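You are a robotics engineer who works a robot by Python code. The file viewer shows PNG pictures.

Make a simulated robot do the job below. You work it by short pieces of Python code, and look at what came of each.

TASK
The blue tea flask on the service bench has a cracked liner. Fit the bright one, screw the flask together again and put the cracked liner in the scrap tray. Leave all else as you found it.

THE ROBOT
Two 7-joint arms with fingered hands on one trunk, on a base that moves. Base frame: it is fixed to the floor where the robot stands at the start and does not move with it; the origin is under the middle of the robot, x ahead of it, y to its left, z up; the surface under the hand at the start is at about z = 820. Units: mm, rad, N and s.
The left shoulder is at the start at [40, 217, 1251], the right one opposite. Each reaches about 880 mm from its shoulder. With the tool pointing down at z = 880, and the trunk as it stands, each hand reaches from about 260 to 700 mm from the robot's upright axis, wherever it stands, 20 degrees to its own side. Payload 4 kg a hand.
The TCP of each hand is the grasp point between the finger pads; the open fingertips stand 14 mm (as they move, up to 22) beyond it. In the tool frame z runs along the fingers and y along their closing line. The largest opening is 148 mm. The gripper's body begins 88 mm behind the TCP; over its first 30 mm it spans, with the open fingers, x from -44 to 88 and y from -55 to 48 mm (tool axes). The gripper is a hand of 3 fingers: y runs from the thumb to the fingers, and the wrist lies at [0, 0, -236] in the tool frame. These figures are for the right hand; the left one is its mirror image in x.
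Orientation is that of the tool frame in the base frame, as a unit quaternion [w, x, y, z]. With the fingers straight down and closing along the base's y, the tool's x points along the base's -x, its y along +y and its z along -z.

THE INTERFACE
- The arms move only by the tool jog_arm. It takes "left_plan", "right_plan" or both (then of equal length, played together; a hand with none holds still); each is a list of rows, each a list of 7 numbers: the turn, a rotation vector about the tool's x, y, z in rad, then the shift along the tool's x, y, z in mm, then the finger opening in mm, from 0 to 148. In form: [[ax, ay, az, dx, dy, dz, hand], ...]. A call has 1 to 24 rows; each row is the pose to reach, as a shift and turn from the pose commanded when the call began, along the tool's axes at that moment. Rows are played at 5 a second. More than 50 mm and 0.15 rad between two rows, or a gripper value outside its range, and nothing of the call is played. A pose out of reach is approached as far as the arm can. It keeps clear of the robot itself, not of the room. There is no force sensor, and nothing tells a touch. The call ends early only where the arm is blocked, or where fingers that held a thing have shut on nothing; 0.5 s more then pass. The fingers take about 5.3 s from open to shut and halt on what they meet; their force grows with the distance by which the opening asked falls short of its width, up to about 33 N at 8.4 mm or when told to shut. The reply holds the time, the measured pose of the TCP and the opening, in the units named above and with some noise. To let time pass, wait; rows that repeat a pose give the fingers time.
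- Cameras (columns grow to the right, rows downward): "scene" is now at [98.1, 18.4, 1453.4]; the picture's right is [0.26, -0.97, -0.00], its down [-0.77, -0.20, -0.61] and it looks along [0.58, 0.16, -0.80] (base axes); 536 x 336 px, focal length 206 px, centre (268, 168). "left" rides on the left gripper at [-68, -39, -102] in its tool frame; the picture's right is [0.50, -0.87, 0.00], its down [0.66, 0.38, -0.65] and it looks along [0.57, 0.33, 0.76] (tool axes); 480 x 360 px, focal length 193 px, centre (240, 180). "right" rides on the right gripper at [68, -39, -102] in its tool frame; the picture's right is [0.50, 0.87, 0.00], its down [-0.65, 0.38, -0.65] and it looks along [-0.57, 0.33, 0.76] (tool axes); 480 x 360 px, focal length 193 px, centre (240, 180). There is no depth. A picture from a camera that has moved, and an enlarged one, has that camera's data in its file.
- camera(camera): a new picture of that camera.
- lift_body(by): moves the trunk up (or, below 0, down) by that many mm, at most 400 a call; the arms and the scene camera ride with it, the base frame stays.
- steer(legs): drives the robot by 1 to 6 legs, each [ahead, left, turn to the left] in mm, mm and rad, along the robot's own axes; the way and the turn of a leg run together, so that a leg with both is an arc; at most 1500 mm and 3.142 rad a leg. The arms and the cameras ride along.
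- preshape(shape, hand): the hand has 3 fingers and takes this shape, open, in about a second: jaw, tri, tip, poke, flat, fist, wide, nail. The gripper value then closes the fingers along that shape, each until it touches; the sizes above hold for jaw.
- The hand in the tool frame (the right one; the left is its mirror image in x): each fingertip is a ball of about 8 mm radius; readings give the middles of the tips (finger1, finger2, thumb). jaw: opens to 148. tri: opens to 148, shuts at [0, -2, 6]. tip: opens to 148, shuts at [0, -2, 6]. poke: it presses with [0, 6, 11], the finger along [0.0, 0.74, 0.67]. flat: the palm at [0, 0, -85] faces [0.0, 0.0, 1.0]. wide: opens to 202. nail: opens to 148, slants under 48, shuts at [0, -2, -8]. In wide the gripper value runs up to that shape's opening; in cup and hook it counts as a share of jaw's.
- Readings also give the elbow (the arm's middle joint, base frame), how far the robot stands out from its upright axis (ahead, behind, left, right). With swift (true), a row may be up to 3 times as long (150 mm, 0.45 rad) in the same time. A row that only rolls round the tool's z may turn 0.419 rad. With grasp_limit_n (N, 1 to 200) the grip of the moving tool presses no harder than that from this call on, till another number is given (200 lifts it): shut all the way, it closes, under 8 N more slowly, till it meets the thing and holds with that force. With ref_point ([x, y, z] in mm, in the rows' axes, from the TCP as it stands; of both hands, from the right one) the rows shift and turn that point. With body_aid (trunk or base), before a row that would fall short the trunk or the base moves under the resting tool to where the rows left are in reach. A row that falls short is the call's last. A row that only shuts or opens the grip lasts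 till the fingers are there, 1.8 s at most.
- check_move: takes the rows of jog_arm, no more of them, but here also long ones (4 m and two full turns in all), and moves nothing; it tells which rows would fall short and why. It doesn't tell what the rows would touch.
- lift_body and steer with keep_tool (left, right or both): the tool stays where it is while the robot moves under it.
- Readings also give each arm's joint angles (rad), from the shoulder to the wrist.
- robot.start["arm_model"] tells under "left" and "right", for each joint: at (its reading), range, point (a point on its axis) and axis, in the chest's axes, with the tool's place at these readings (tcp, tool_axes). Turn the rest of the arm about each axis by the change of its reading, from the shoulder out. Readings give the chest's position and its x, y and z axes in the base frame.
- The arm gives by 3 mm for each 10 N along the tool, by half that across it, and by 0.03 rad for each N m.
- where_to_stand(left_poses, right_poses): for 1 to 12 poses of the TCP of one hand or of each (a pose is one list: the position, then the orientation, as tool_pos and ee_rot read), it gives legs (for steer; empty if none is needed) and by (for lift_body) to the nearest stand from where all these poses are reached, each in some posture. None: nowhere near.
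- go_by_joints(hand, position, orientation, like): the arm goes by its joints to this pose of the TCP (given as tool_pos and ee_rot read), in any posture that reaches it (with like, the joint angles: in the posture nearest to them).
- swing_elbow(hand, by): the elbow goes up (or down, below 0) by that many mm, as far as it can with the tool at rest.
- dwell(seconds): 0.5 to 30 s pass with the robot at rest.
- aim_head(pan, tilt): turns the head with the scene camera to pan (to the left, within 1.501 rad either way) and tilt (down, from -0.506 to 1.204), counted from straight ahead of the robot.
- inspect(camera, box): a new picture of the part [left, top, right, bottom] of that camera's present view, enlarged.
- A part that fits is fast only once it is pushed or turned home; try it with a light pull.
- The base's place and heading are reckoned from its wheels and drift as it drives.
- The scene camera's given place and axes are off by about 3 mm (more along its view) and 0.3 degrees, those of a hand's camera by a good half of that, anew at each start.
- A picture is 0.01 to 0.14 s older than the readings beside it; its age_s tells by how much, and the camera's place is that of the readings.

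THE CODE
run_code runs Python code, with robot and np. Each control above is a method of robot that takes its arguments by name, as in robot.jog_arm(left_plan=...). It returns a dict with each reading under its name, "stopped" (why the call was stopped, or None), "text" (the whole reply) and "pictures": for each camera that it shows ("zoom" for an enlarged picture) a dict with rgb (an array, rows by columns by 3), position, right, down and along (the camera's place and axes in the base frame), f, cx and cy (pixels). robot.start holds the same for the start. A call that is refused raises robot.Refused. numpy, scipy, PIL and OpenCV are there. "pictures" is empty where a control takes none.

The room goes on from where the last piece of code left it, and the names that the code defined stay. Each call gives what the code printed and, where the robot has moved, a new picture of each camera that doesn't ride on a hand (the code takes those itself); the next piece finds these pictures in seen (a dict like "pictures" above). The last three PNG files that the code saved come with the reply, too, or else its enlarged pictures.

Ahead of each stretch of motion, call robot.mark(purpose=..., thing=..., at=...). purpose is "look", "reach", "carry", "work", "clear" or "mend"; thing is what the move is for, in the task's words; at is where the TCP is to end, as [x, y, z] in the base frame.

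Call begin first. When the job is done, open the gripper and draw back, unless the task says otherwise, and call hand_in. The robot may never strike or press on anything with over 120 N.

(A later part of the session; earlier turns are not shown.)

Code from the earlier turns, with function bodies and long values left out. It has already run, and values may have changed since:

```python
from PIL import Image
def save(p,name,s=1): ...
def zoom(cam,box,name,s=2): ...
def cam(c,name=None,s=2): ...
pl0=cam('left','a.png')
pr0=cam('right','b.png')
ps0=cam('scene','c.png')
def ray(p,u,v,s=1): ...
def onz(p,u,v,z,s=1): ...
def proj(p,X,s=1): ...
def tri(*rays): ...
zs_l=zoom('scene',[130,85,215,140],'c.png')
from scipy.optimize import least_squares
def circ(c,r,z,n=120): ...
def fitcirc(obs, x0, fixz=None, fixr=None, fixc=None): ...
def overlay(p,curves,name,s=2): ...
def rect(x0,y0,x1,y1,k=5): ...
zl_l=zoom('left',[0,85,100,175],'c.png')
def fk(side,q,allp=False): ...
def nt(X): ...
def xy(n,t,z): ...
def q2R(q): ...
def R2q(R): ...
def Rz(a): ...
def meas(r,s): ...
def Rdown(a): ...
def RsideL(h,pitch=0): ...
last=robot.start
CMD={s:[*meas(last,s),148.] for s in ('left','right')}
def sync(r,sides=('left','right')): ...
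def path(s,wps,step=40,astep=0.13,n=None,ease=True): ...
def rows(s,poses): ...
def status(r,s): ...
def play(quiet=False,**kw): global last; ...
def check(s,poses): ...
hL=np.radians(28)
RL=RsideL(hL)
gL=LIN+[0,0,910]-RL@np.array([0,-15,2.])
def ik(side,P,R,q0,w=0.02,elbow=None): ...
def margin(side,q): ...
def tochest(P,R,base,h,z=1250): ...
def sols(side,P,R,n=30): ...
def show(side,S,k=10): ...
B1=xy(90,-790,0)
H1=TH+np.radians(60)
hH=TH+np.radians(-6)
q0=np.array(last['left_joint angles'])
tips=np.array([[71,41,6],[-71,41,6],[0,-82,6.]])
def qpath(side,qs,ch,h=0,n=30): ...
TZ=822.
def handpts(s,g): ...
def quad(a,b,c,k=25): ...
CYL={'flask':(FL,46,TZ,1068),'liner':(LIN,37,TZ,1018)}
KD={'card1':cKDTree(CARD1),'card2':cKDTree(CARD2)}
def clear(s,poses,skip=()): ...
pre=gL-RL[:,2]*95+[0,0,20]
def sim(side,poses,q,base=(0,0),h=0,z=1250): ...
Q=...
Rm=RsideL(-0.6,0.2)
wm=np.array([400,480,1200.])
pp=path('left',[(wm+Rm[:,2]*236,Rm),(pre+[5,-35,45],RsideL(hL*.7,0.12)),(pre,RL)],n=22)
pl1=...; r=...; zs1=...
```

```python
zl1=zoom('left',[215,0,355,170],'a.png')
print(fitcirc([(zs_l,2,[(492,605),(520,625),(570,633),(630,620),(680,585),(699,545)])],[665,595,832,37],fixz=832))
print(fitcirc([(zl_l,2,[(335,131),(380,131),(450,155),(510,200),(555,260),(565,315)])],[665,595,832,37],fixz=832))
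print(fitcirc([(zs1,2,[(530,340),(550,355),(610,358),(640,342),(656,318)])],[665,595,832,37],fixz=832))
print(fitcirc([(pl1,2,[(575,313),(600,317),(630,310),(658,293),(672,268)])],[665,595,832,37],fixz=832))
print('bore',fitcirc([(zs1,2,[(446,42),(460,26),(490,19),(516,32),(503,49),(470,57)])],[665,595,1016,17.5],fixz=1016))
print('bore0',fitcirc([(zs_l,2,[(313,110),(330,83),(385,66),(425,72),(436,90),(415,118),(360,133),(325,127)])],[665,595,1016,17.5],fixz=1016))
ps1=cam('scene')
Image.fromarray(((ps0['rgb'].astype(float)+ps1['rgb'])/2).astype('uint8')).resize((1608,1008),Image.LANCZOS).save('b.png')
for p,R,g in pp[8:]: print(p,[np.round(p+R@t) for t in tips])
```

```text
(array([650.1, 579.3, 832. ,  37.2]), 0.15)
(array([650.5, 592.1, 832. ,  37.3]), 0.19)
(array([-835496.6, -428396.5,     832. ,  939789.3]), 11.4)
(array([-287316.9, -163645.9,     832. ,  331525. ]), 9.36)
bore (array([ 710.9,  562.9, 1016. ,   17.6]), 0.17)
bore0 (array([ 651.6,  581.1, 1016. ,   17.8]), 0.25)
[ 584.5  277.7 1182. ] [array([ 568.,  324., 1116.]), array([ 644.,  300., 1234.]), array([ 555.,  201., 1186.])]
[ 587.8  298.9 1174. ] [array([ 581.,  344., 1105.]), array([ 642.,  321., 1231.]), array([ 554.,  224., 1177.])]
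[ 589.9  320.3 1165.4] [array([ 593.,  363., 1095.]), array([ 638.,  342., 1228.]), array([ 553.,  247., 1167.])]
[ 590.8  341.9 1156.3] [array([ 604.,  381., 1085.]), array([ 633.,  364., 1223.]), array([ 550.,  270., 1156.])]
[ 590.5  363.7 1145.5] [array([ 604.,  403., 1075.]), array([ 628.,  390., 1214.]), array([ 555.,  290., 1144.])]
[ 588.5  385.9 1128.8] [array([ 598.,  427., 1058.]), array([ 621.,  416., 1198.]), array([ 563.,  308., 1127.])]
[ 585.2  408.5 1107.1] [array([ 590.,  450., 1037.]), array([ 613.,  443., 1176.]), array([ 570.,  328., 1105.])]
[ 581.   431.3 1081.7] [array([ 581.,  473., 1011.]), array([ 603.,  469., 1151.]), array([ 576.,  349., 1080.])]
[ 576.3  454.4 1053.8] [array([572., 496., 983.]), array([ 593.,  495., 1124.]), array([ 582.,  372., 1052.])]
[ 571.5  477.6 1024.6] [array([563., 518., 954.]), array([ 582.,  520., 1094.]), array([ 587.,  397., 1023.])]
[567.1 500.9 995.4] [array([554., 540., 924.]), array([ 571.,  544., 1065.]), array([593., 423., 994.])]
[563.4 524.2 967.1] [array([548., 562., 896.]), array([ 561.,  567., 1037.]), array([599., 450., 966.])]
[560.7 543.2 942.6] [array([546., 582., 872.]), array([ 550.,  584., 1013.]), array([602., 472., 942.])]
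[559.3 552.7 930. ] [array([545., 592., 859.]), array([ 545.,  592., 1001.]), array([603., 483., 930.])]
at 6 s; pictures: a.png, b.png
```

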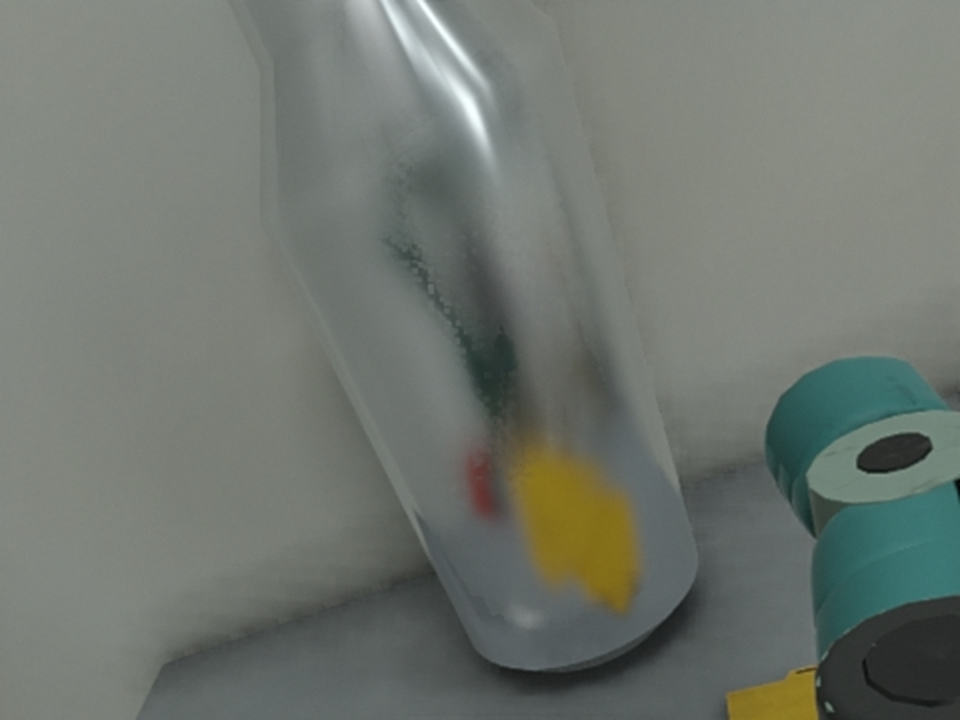

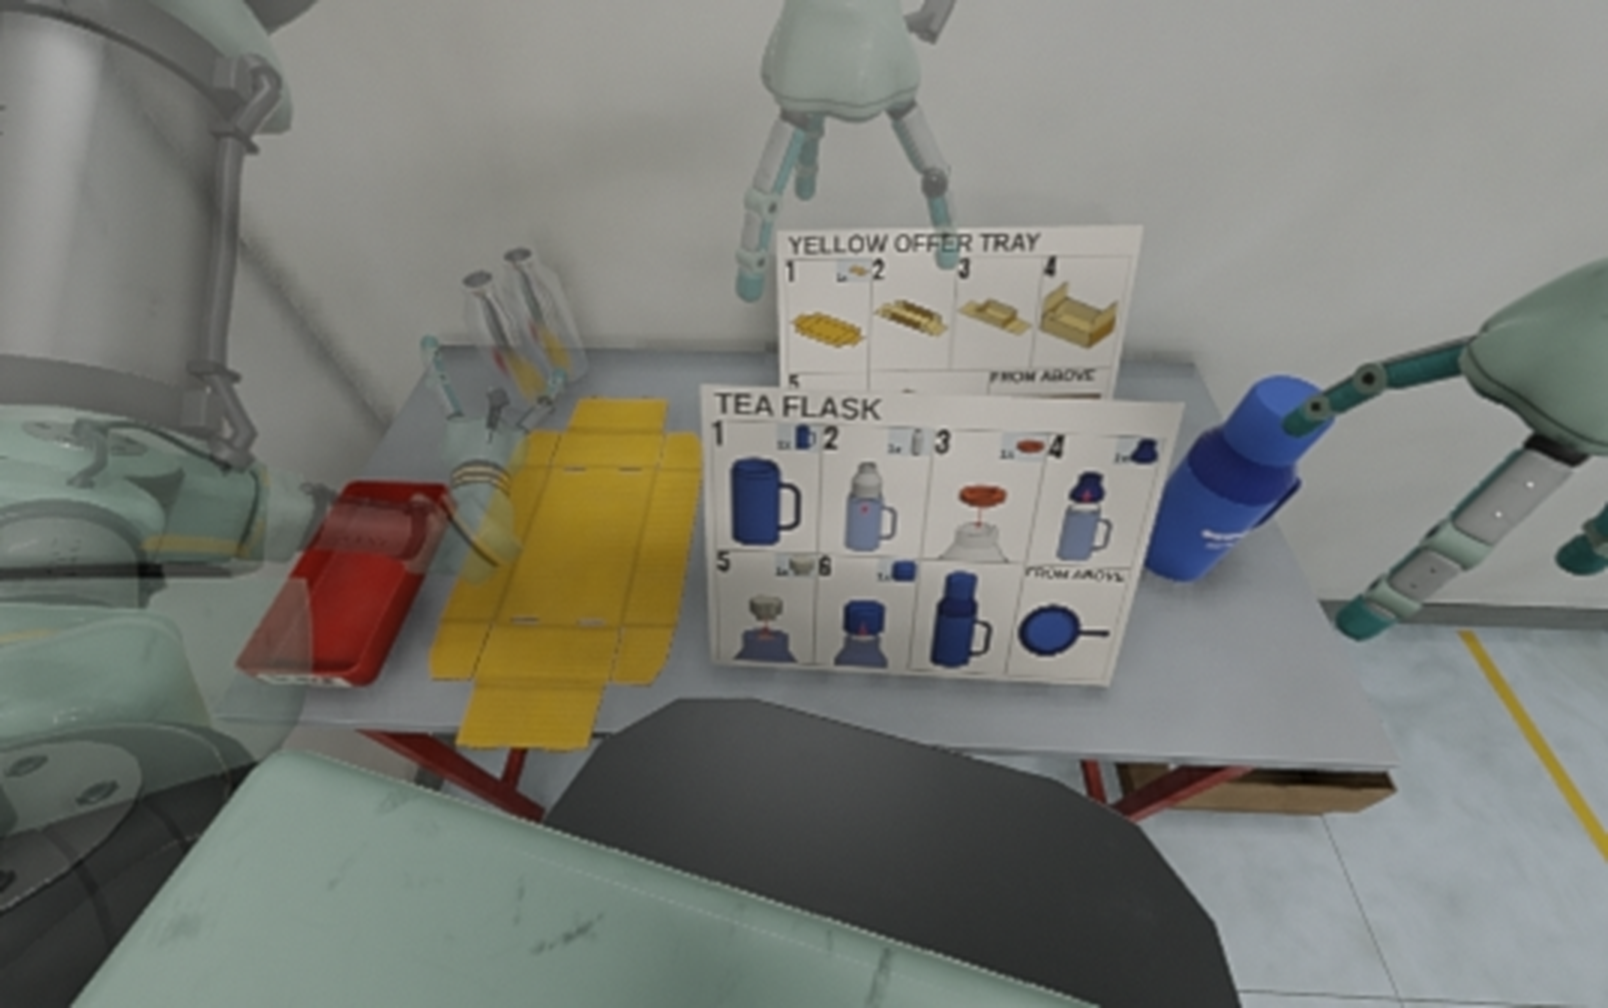

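```python
o1=(zl1,2,[(485,657),(520,669),(570,666),(620,648),(665,617),(696,572)])
print(fitcirc([o1],[710,563,832,37],fixz=832));print(fitcirc([o1],[710,563,832,37],fixr=37))
print(fitcirc([(zs1,2,[(530,340),(550,355),(610,358),(640,342),(656,318)])],[710,563,832,37],fixz=832))
def sil(obs,c0,r=None):
    # silhouette points of an upright cylinder: (pic,scale,pts)
    def f(x):
        out=[]
        for p,s,pts in obs:
            for u,v in pts:
                o,d=ray(p,u,v,s);n=np.array([-d[1],d[0]]);n/=np.linalg.norm(n)
                out.append(abs((x[:2]-o[:2])@n)-(r or x[2]))
        return out
    q=least_squares(f,c0);return q.x,np.round(q.fun,1)
print(sil([(zl1,2,[(262,222),(430,558),(475,647),(553,25),(685,500)])],[710,563,37],37))
print('yellow corner',tri(ray(zl1,726,692,2),ray(zs1,634,394,2)),tri(ray(zl1,726,692,2),ray(zl_l,527,90,2)),onz(zl1,726,692,822,2),onz(zs1,634,394,822,2),onz(zl_l,527,90,822,2))
print('slot',tri(ray(pl1,597,434,2),ray(pl0,250,121,2)))
prof=[(37,832),(37,972),(22.5,998),(22.5,1016)]
overlay(zl1,[circ([709,566],r,z) for r,z in prof],'a.png')
```

```text
(array([709.7, 572.1, 832. ,  37. ]), 0.16)
(array([710. , 572.2, 831.8,  37. ]), 0.16)
(array([709.1, 560.7, 832. ,  37.9]), 0.72)
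(array([708., 571.,  37.]), array([-0.1,  0.1, -0. , -0.5,  0.5]))
yellow corner (array([680.9, 527.5, 806.5]), [1.4, 1.4]) (array([664.3, 522.8, 824.8]), [0.2, 0.2]) [666.9 523.4 822. ] [665.1 514.3 822. ] [664.9 525.5 822. ]
slot (array([679.1, 553.1, 613.5]), [96.4, 96.4])
at 6 s; pictures: a.png
```

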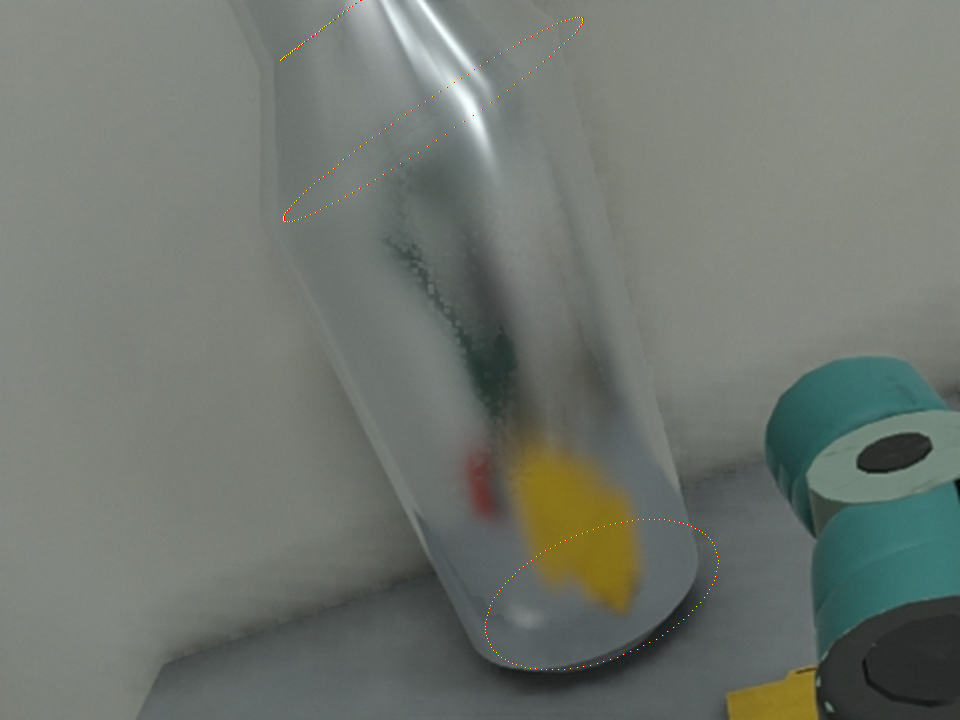

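```python
LIN=np.array([709,571.5,0.]);CYL['liner']=(LIN,37,TZ,1018)
gL=LIN+[0,0,909]-RL@np.array([0,-15,2.])
pp=path('left',[(gL-RL[:,2]*65+[0,0,5],RL,140),(gL,RL,136)],step=25)
r=check('left',pp);clear('left',pp)
if 'every row' in r['text']:
    robot.mark(purpose='reach',thing='bright liner',at=gL.tolist())
    r=play(left=pp);print(r['left_fingertips'])
    pl2=cam('left');overlay(pl2,[circ(LIN,r_,z) for r_,z in prof],'a.png');zs2=zoom('scene',[140,70,230,150],'b.png')
```

```text
7 rows: every row is in reach
left fingertips at the last pose, as now bent (base frame): [[685.0, 624.0, 981.0], [685.0, 624.0, 839.0], [743.0, 515.0, 910.0]]
clear {'card1': 187, 'card2': 246, 'table': 12, 'flask': 660, 'liner': 6}
left t=9.0 pos [699.3 583.2 911.5] err [-0.9 -0.6  2.5] rot err mrad [-1.4 -0.3 -1.5] open 136.3 q [1.108, 0.74, -2.084, 0.799, -0.29, -1.082, -1.676] stopped None
[[-66.2, 38.5, 5.9], [66.1, 37.9, 6.6], [0.2, -75.7, 6.0]]
at 9 s; pictures: scene, a.png, b.png
```

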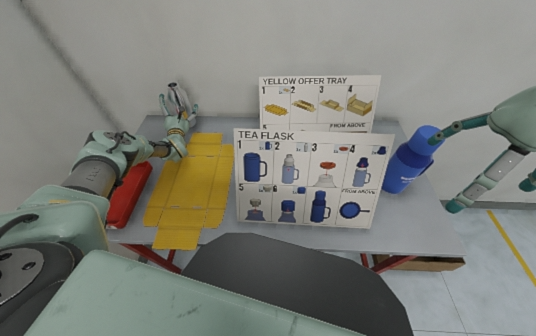

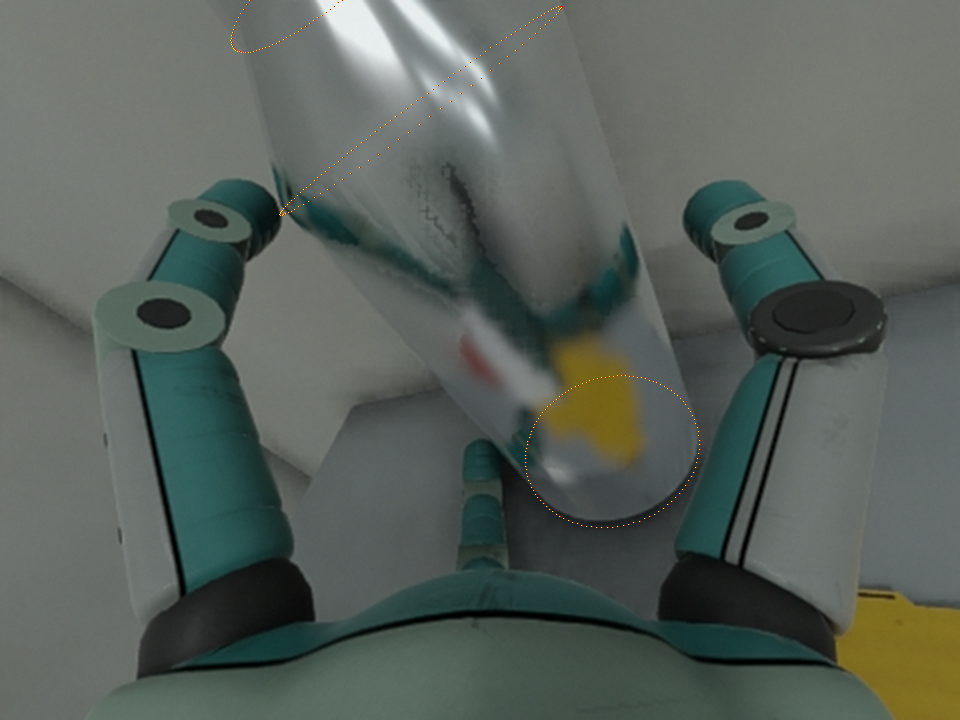

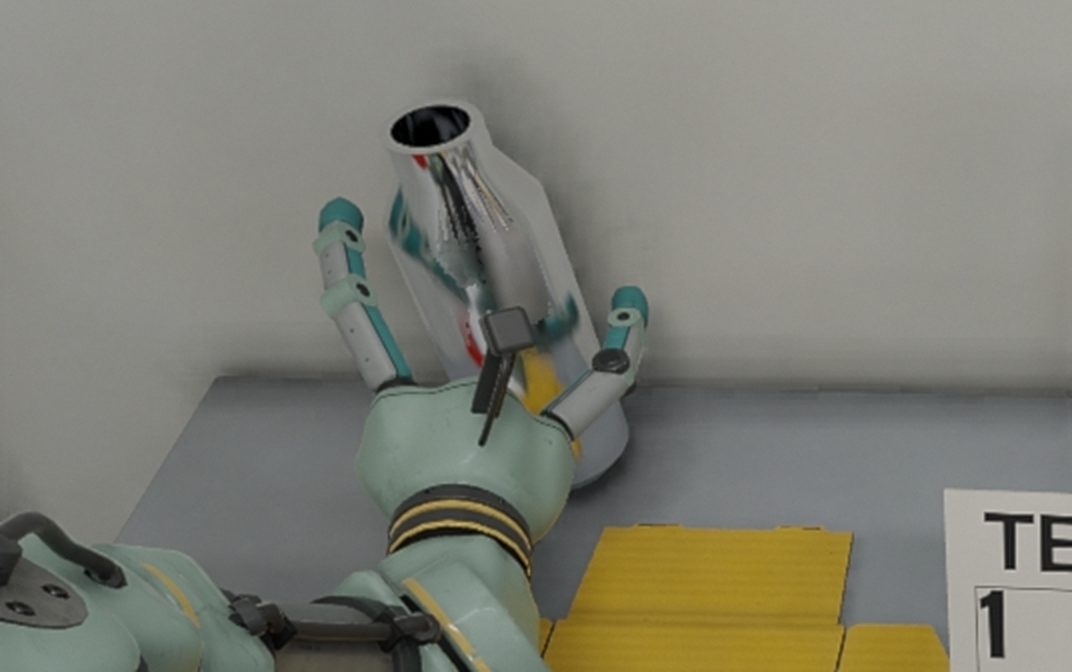

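```python
def grip(s,g,n=None,k=1):
    kw={} if n is None else dict(grasp_limit_n=n)
    r=play(**{s:[(CMD[s][0],CMD[s][1],g)]*k},**kw);print(r[s+'_fingertips']);return r
r=grip('left',0,14)
pl3=cam('left');overlay(pl3,[circ(LIN,r_,z) for r_,z in prof],'a.png');zs2=zoom('scene',[140,70,230,150],'b.png')
```

```text
left t=14.6 pos [699.2 583.4 911.4] err [-1.  -0.4  2.4] rot err mrad [-0.  -0.  -2.9] open 70.6 q [1.108, 0.74, -2.084, 0.801, -0.29, -1.084, -1.676] stopped None
[[-27.2, 17.4, 5.5], [23.9, 17.2, 6.7], [0.3, -69.7, 4.4]]
at 15 s; pictures: scene, a.png, b.png
```

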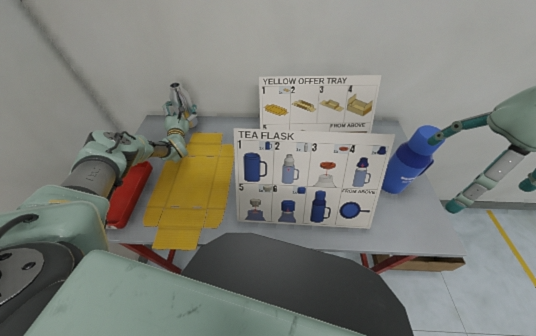

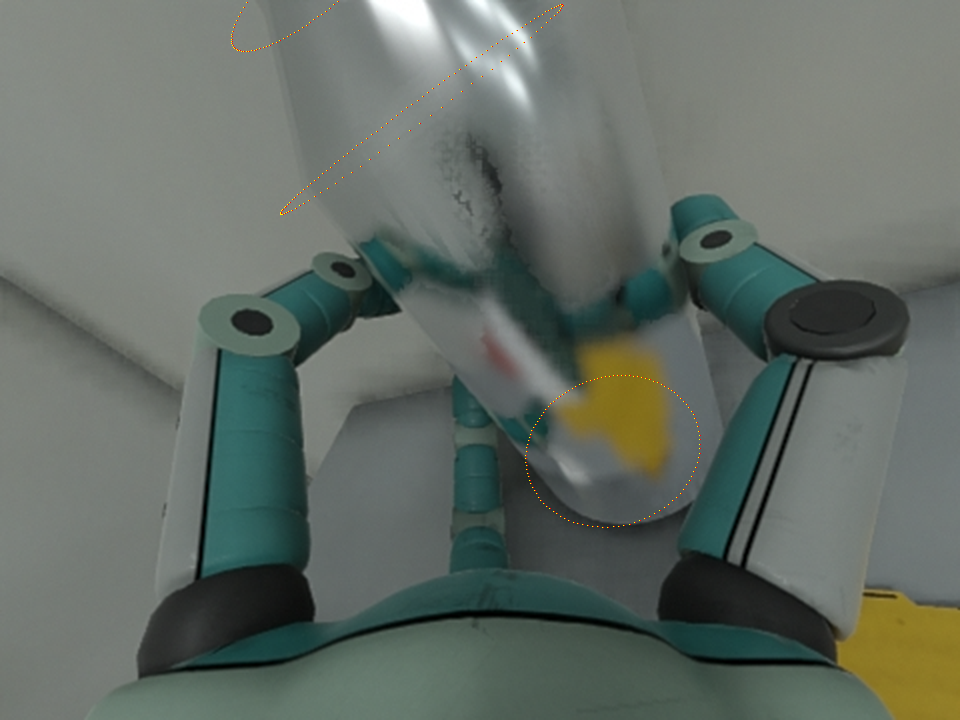

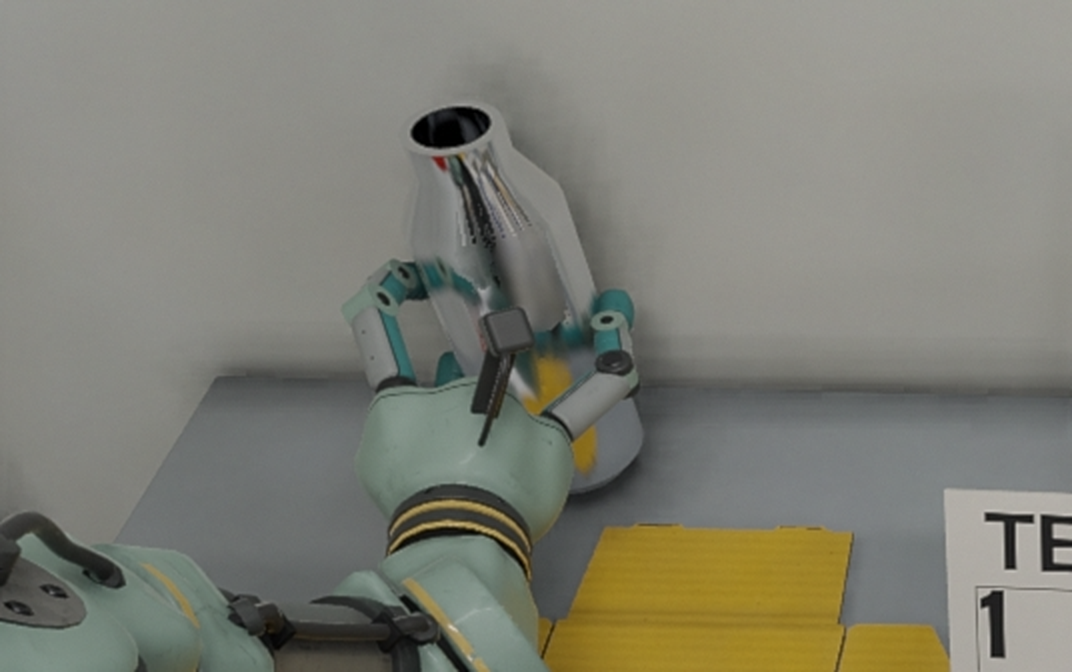

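```python
zLgrasp=911.4
pp=path('left',[(gL+[0,0,35]-RL[:,2]*5,RL),(xy(560,340,1040),RsideL(-0.1)),(xy(365,150,1090),RsideL(-0.75)),([340,-40,1100],RsideL(hH-H1))],step=45)
r=check('left',pp);clear('left',pp,skip=('liner',))
Q=sim('left',pp,last['left_joint angles']);print(np.round(Q[::3],2).tolist())
def linclear(poses,off=np.array([0,-26,3.])):
    d=[]
    for p,R,g in poses:
        W=np.array([p+R@(off+[x,0,0]) for x in (85,40,0,-50,-90)]);d.append(min(t.query(W)[0].min() for t in KD.values())-37)
    print('liner clear',np.round(d))
linclear(pp)
```

```text
23 rows: left hand would fall short: row 15, 16, 17, 18, 19, 20, 21, 22, 23 (row 15: joint 4 at its end (1 is at the shoulder); short by 12.0 mm and 0.017 rad; the last pose is in reach with the trunk moved by 50.0 mm; with body_aid the robot looks for a place from which the rows are in reach)
left fingertips at the last pose, as now bent (base frame): [[356.0, -37.0, 1127.0], [357.0, -38.0, 1076.0], [277.0, -71.0, 1100.0]]
clear {'card1': 104, 'card2': 252, 'table': 50, 'flask': 309}
[[1.14, 0.76, -2.08, 0.86, -0.27, -1.09, -1.72], [1.31, 1.08, -2.13, 1.4, -0.44, -1.14, -1.79], [1.39, 1.43, -2.2, 1.9, -0.78, -1.1, -1.86], [1.37, 1.67, -2.2, 2.18, -1.2, -0.91, -1.84], [1.27, 1.79, -2.17, 2.41, -1.55, -0.77, -1.8], [1.23, 1.62, -2.16, 2.51, -1.68, -0.7, -1.84], [1.15, 1.23, -2.03, 2.51, -1.45, -0.68, -2.11], [1.25, 0.81, -2.0, 2.51, -0.79, -0.78, -2.58]]
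liner clear [298. 292. 282. 272. 265. 255. 219. 188. 162. 139. 115.  90.  71.  61.
  59.  62.  70.  79.  87.  93.  99. 102. 103.]
at 15 s; pictures: scene
```

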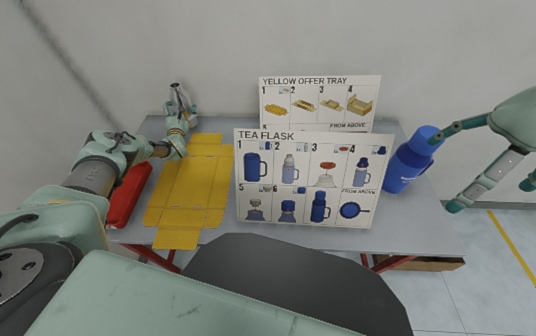

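```python
cp=np.array([325,-70,1030.])
pp=path('left',[(gL+[0,0,35]-RL[:,2]*5,RL),(xy(540,340,1010),RsideL(-0.2)),(xy(350,150,1025),RsideL(-0.9)),(cp,RsideL(hH-H1))],step=46)
r=check('left',pp);clear('left',pp,skip=('liner',))
Q=sim('left',pp,last['left_joint angles']);print(np.round(Q[::3],2).tolist());linclear(pp)
print([np.round(p-236*R[:,2]) for p,R,g in pp[::3]])
```

```text
24 rows: every row is in reach
left fingertips at the last pose, as now bent (base frame): [[341.0, -67.0, 1057.0], [342.0, -68.0, 1006.0], [262.0, -101.0, 1030.0]]
clear {'card1': 86, 'card2': 252, 'table': 50, 'flask': 299}
[[1.14, 0.76, -2.08, 0.86, -0.27, -1.09, -1.72], [1.29, 1.07, -2.14, 1.36, -0.49, -1.14, -1.73], [1.34, 1.4, -2.23, 1.82, -0.9, -1.13, -1.71], [1.31, 1.6, -2.28, 2.03, -1.37, -1.04, -1.61], [1.23, 1.67, -2.3, 2.21, -1.75, -0.98, -1.56], [1.21, 1.52, -2.3, 2.34, -1.86, -0.84, -1.69], [1.12, 1.17, -2.23, 2.48, -1.35, -0.83, -2.26], [1.11, 0.75, -2.14, 2.47, -0.86, -0.97, -2.59]]
liner clear [298. 292. 283. 274. 268. 256. 221. 191. 167. 146. 124.  99.  74.  56.
  47.  44.  50.  58.  65.  72.  78.  83.  86.  87.]
[array([490., 472., 927.]), array([415., 495., 977.]), array([ 283.,  500., 1001.]), array([ 199.,  494., 1014.]), array([ 151.,  460., 1021.]), array([ 164.,  400., 1025.]), array([ 185.,  301., 1028.]), array([ 214.,  192., 1030.])]
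at 15 s; pictures: scene
```

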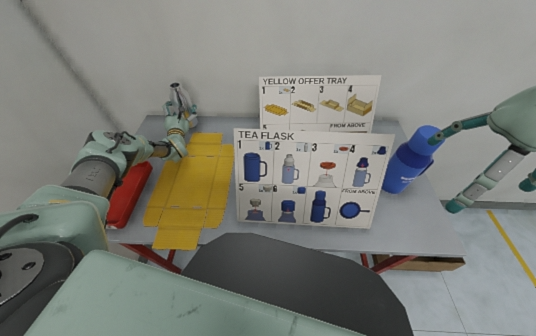

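```python
for p_,u,v in [(pl0,555,300),(pl0,600,480),(pl0,650,545),(pr0,700,105),(pr0,900,175)]:
    o,d=ray(p_,u,v,2);k=-(o[:2]@d[:2])/(d[:2]@d[:2]);print(o+k*d)
cp=np.array([330,-80,1025.])
pp=path('left',[(gL+[0,0,35]-RL[:,2]*5,RL),(xy(540,345,1010),RsideL(-0.2)),(xy(340,155,1025),RsideL(-0.9)),(cp,RsideL(hH-H1))],step=46)
r=check('left',pp);linclear(pp)
if 'every row' in r['text']:
    robot.mark(purpose='carry',thing='bright liner',at=cp.tolist())
    r=play(left=pp);print(r['text'])
    pl4=cam('left','a.png');pr4=cam('right','b.png')
```

```text
[ 30.7 172.3 473.1]
[ 33.5 177.6 989.8]
[  15.9  138.6 1090.1]
[213.9  58.2 559.1]
[213.8  58.2 940.9]
25 rows: every row is in reach
left fingertips at the last pose, as now bent (base frame): [[346.0, -77.0, 1052.0], [347.0, -78.0, 1001.0], [267.0, -111.0, 1025.0]]
liner clear [298. 292. 284. 275. 269. 262. 227. 198. 175. 155. 135. 113.  88.  70.
  60.  54.  54.  61.  68.  74.  78.  81.  83.  83.  82.]
left t=22.2 pos [ 329.6  -78.  1025.6] err [-0.4  2.   0.6] rot err mrad [-0.4 -3.1 -1. ] open 59.5 q [1.037, 0.604, -1.977, 2.386, -0.703, -0.909, -2.744] stopped None
time: 22.2
left_tool_pos: [329.6, -78.0, 1025.6]
left_ee_rot: [0.594, 0.386, 0.592, -0.385]
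left_opening: 59.5
left_shape: jaw
left_fingertips: [[-17.8, 12.0, 4.5], [4.1, 14.1, 6.8], [-0.3, -70.0, 3.8]]
left_joint angles: [1.037, 0.604, -1.977, 2.386, -0.703, -0.909, -2.744]
left_elbow: [303.2, 400.3, 1079.7]
right_tool_pos: [375.2, -250.1, 1179.5]
right_ee_rot: [-0.001, 0.0, 1.0, 0.0]
right_opening: 147.7
right_shape: jaw
right_fingertips: [[71.4, 40.9, 6.1], [-71.1, 41.6, 6.2], [-0.2, -82.2, 5.5]]
right_joint angles: [-0.374, 2.517, 0.492, 2.128, -1.182, 1.295, 2.0]
right_elbow: [175.0, -418.2, 1524.5]
left joints allow a turn about the tool's z of: [0.873, -6.283]
trunk travel left (down, up): [-421.0, 85.0]
robot x, y, heading: [-1.0, 1.4, 0.004]
stands out: [459.0, 276.0, 474.0, 496.0]
chest position: [4.6, -0.8, 1249.9]
chest axes: [[1.0, 0.0, -0.0035], [0.0, 1.0, 0.0004], [0.0035, -0.0004, 1.0]]
head pan, tilt: [0.26, 0.916]
at 22 s; pictures: scene, a.png, b.png
```

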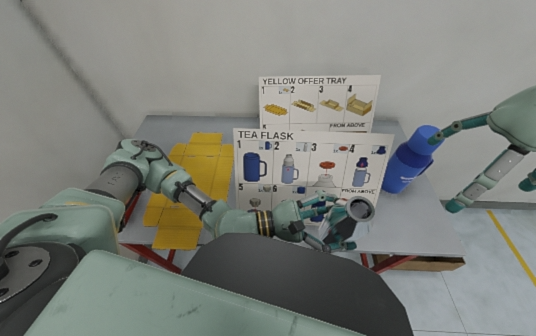

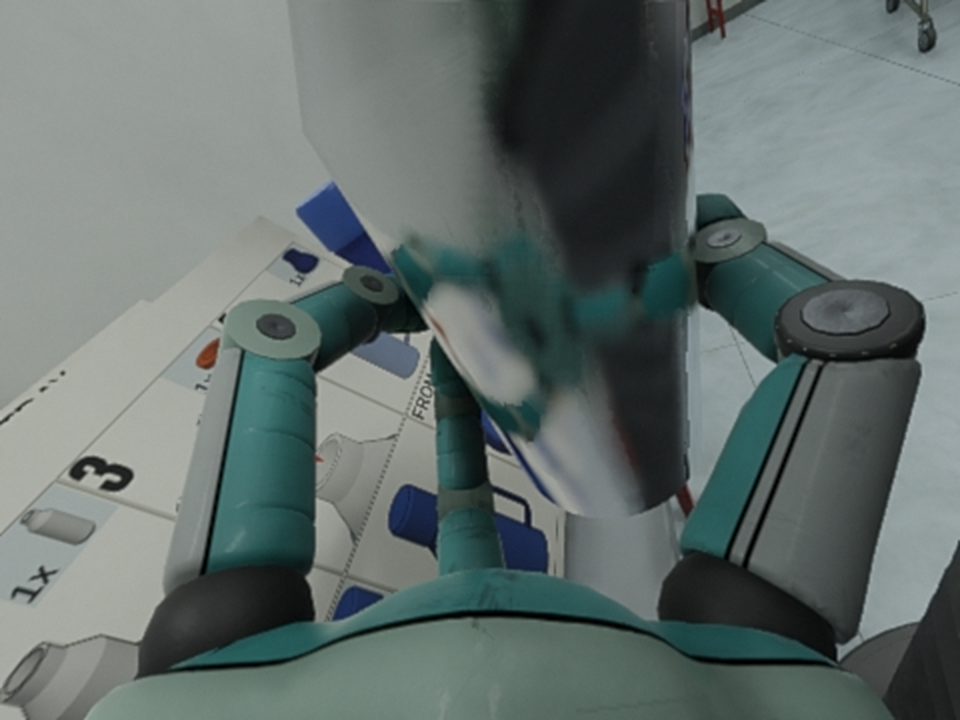

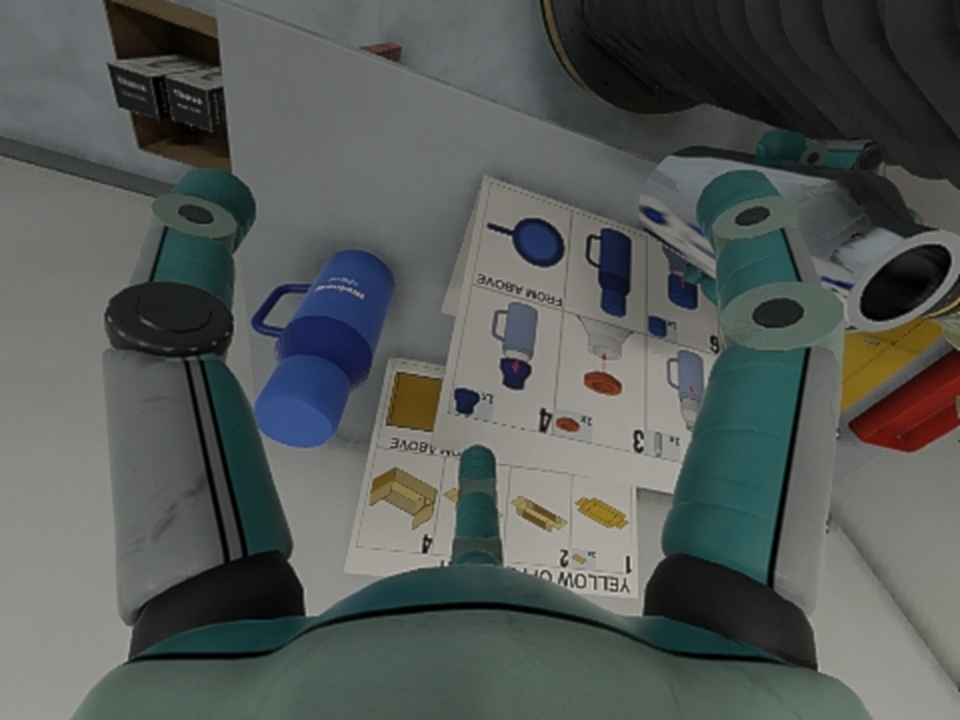

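```python
zs4=zoom('scene',[290,180,390,262],'a.png');zr4=zoom('right',[310,55,480,182],'b.png');pl4=cam('left','c.png')
```

```text
at 22 s; pictures: a.png, b.png, c.png
```

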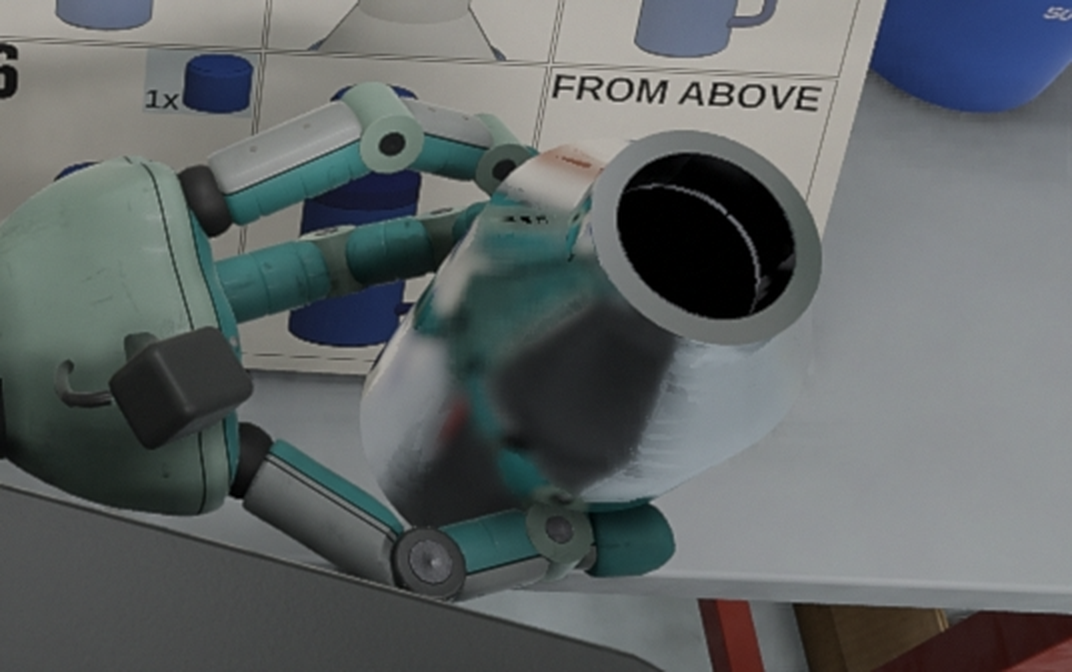

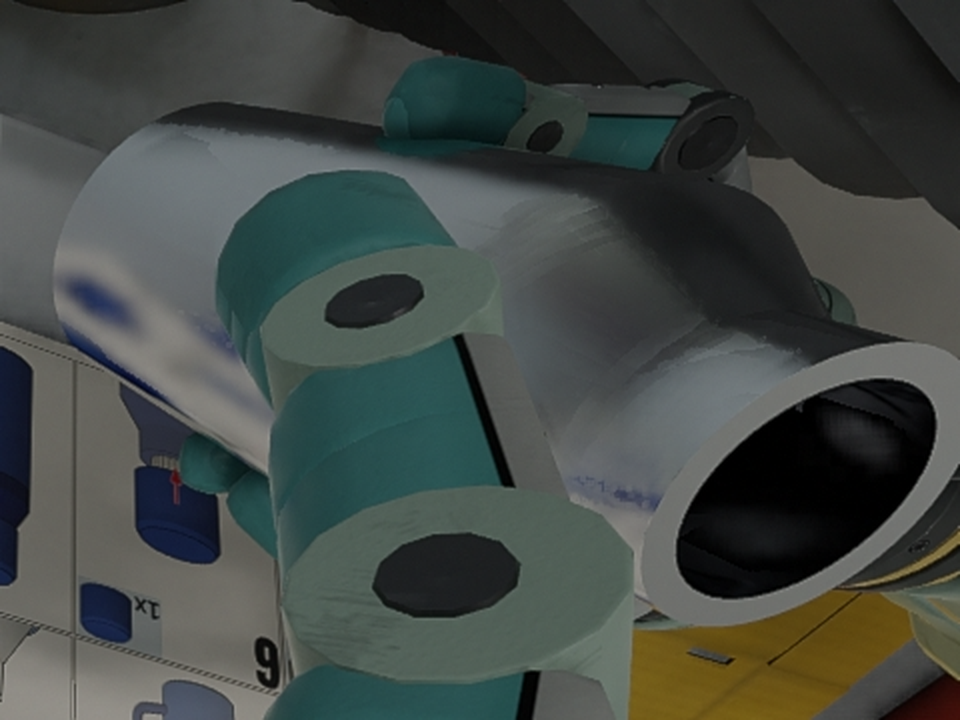

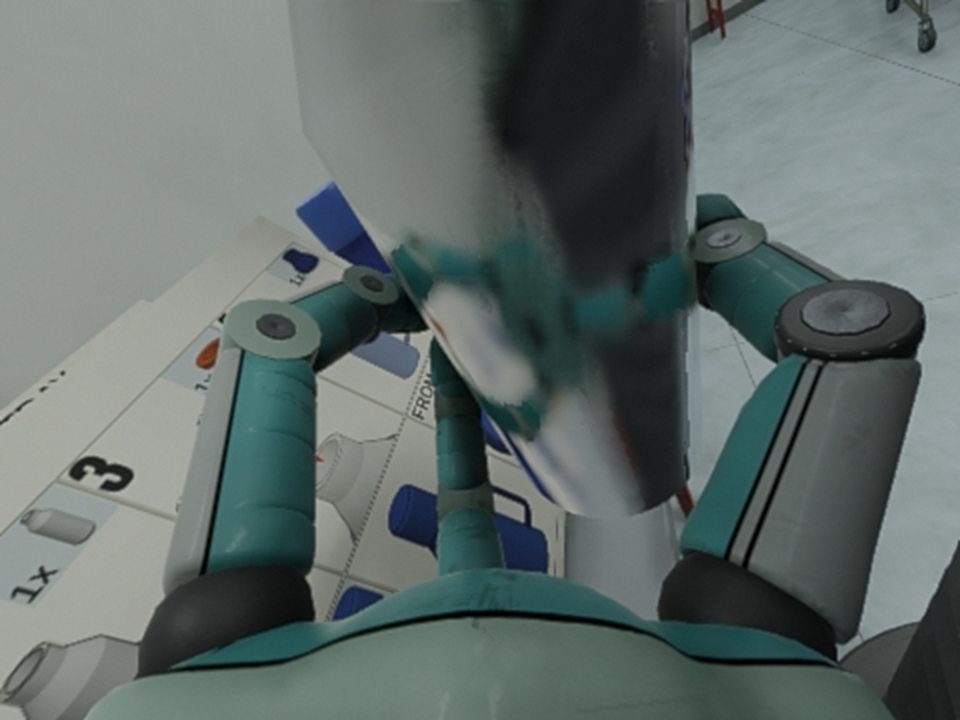

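```python
def fitaxis(circs,sils,x0):
    # x: top centre (3), tilt(2); circs: (pic,s,pts,depth below top,radius); sils: (pic,s,pts,radius)
    def f(x):
        T=x[:3];a=np.array([x[3],x[4],1]);a/=np.linalg.norm(a);out=[]
        for p,s,pts,dep,r in circs:
            C=T-a*dep
            for u,v in pts:
                o,d=ray(p,u,v,s);X=o+d*((C-o)@a)/(d@a);out.append(np.linalg.norm(X-C)-r)
        for p,s,pts,r in sils:
            for u,v in pts:
                o,d=ray(p,u,v,s);n=np.cross(d,a);n/=np.linalg.norm(n);out.append(abs((T-o)@n)-r)
        return out
    q=least_squares(f,x0);a=np.array([q.x[3],q.x[4],1]);return q.x[:3],a/np.linalg.norm(a),np.round(q.fun,1)
cS=(zs4,2,[(616,215),(640,168),(690,152),(760,180),(796,255),(775,302),(722,319),(650,285)],0,17.5)
cR=(zr4,2,[(677,550),(720,462),(800,398),(885,379),(936,425),(900,505),(820,572),(735,598)],0,17.5)
cRb=(zr4,2,[(160,120),(100,168),(62,230),(55,290)],184,37)
cLb=(pl4,2,[(570,511),(600,517),(640,512),(670,499)],184,37)
sL=(pl4,2,[(305,135),(400,280),(540,487),(692,20),(695,180),(690,460)],37)
sR=(zr4,2,[(230,103),(380,125),(600,163),(100,368),(260,468)],37)
pL,RLm=meas(last,'left')
for c,s in [([cS,cR,cRb,cLb],[sL,sR]),([cR,cRb],[sR]),([cLb],[sL])]:
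    T,a,res=fitaxis(c,s,[310,-90,1130,0,0]);print(T,a*100,'tool',RLm.T@(T-pL),RLm.T@a*100,'bottom',RLm.T@(T-a*194-pL),res)
```

```text
[ 288.6  -90.5 1135.7] [-14.6  -0.5  98.9] tool [-110.2  -42.3   -5. ] [-99.  -13.3  -5.3] bottom [ 81.8 -16.6   5.2] [-0.2 -0.7 -0.6  0.1  0.9  1.3  1.  -0.2  0.8 -0.1 -0.4 -1.1 -0.3  0.5
  1.4  1.5  0.4  0.6  1.4  0.8  0.8  1.   1.3  2.1  0.5  0.2 -2.4  1.3
  1.2 -2.8  0.3  0.5 -0.1  1.1  0.7]
[ 289.8  -93.4 1138.4] [-14.   -0.9  99. ] tool [-112.9  -42.3   -1.9] [-99.  -12.9  -4.7] bottom [ 79.3 -17.2   7.2] [-0.1 -0.2  0.3 -0.3 -0.2 -0.2  0.2  0.1 -0.2 -0.2  0.3 -0.2  0.1  0.5
  0.1  0.5 -0.4]
[ 288.5  -86.3 1117.5] [-17.4   4.9  98.4] tool [-92.1 -40.7  -9. ] [-98.4 -13.7 -11.4] bottom [ 98.8 -14.2  13.1] [ 0.2 -0.6 -0.5  1.1 -0.2  0.2  0.  -0.3  0.3 -0.4]
at 22 s; pictures: none, as the robot has not moved
```

```python
def leg(a,b):
    th=b[2]-a[2];d=Rz(-a[2]-th/2)@np.array([b[0]-a[0],b[1]-a[1],0]);k=1 if abs(th)<1e-6 else (th/2)/np.sin(th/2)
    return [float(d[0]*k),float(d[1]*k),float(th)]
a=last['robot x, y, heading'];m=[*xy(-5,-520,0)[:2],0.58];b=[B1[0],B1[1],H1]
legs=[leg(a,m),leg(m,b)];print(legs)
robot.mark(purpose='carry',thing='bright liner',at=(B1+Rz(H1)@cp).tolist())
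r=robot.steer(legs=legs);last=r;sync(r);print(r['text']);print(b)
pl5=cam('left','a.png');pr5=cam('right','b.png')
```

```text
[[-42.47061096698693, -527.175413878977, 0.576], [-104.2928992806004, -272.66962001968534, 0.6871090369478833]]
time: 28.0
left_tool_pos: [431.1, -460.2, 1024.6]
left_ee_rot: [0.707, -0.03, 0.706, 0.031]
left_opening: 59.5
left_shape: jaw
left_fingertips: [[-17.8, 12.0, 4.5], [4.1, 14.1, 6.8], [-0.3, -70.0, 3.8]]
left_joint angles: [1.037, 0.604, -1.977, 2.386, -0.703, -0.909, -2.744]
left_elbow: [-28.3, -327.1, 1077.7]
right_tool_pos: [609.1, -473.6, 1178.5]
right_ee_rot: [-0.001, -0.581, 0.814, 0.0]
right_opening: 147.7
right_shape: jaw
right_fingertips: [[71.4, 40.9, 6.1], [-71.1, 41.6, 6.2], [-0.2, -82.2, 5.5]]
right_joint angles: [-0.374, 2.517, 0.492, 2.126, -1.182, 1.295, 2.0]
right_elbow: [701.1, -718.4, 1524.8]
trunk travel left (down, up): [-421.0, 85.0]
robot x, y, heading: [252.3, -748.7, 1.234]
stands out: [459.0, 276.0, 474.0, 496.0]
chest position: [252.7, -743.2, 1249.1]
chest axes: [[0.3267, 0.9451, -0.0037], [-0.9451, 0.3267, 0.0001], [0.0013, 0.0035, 1.0]]
head pan, tilt: [0.26, 0.916]
[np.float64(260.1656692777559), np.float64(-751.3413502059216), np.float64(1.2671090369478832)]
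at 28 s; pictures: scene, a.png, b.png
```

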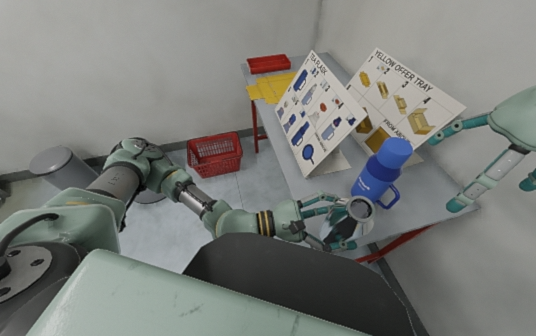

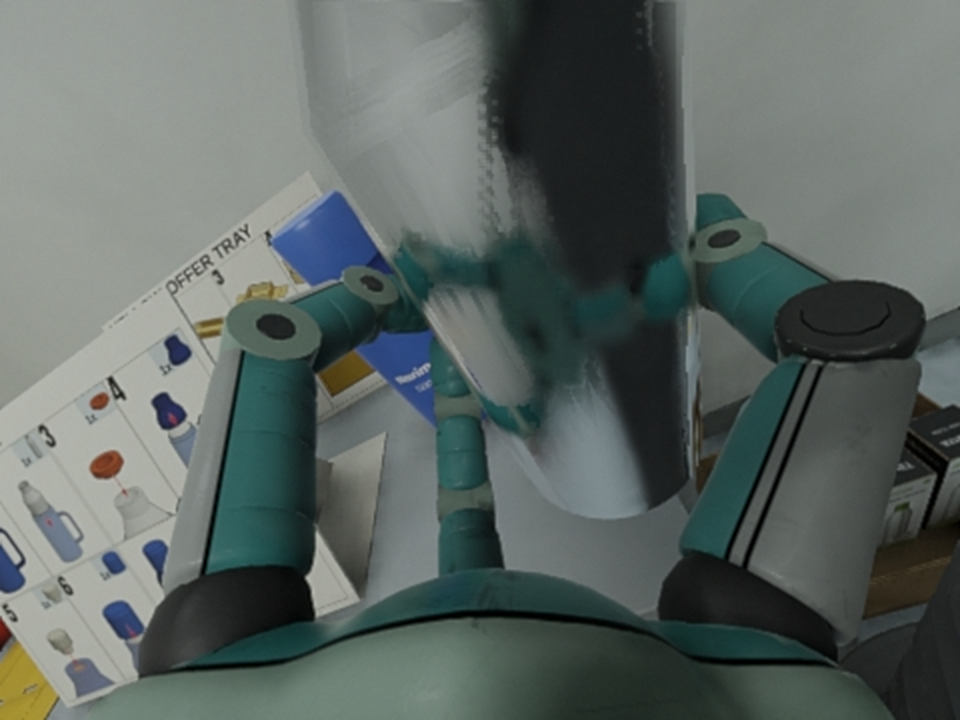

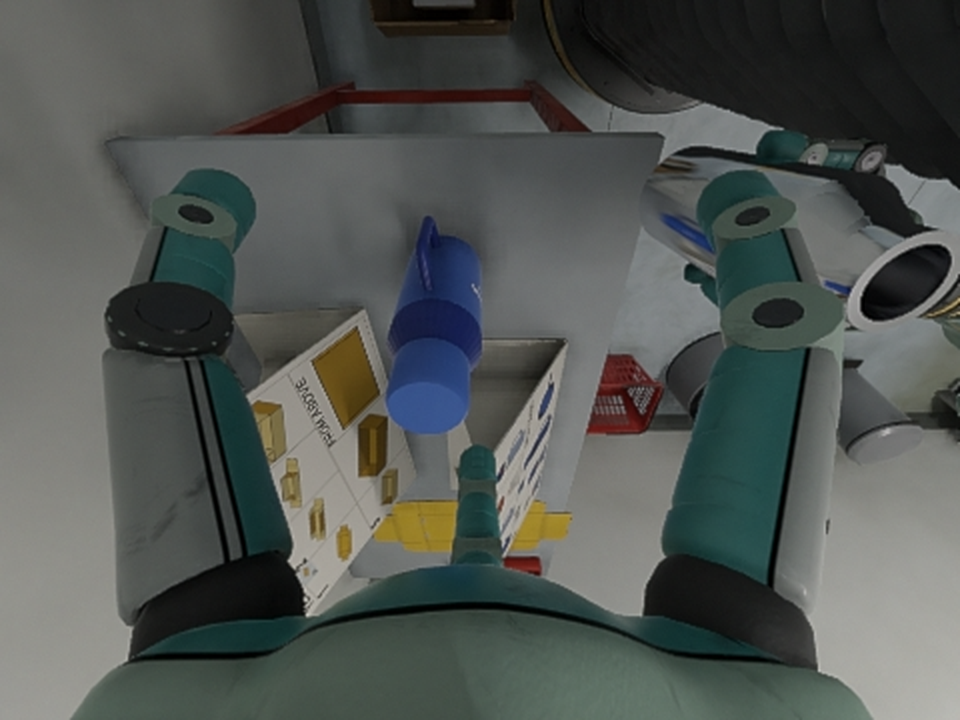

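```python
zs5=zoom('scene',[335,125,430,220],'c.png')
robot.mark(purpose='look',thing='blue tea flask',at=CMD['left'][0].tolist())
r=robot.aim_head(pan=-0.45,tilt=0.92);last=r
ps6=cam('scene','a.png');zr6=zoom('right',[150,95,300,225],'b.png');zs6=zoom('scene',[200,100,290,200],'c.png')
print({k:v for k,v in ps6.items() if k!='rgb'})
```

```text
{'position': array([ 311.1, -671. , 1452.7]), 'right': array([ 0.7, -0.7,  0. ]), 'down': array([-0.6, -0.6, -0.6]), 'along': array([ 0.4,  0.4, -0.8]), 'f': 206.4, 'cx': 268.0, 'cy': 168.0, 'age_s': 0.027}
at 29 s; pictures: scene, a.png, b.png, c.png
```

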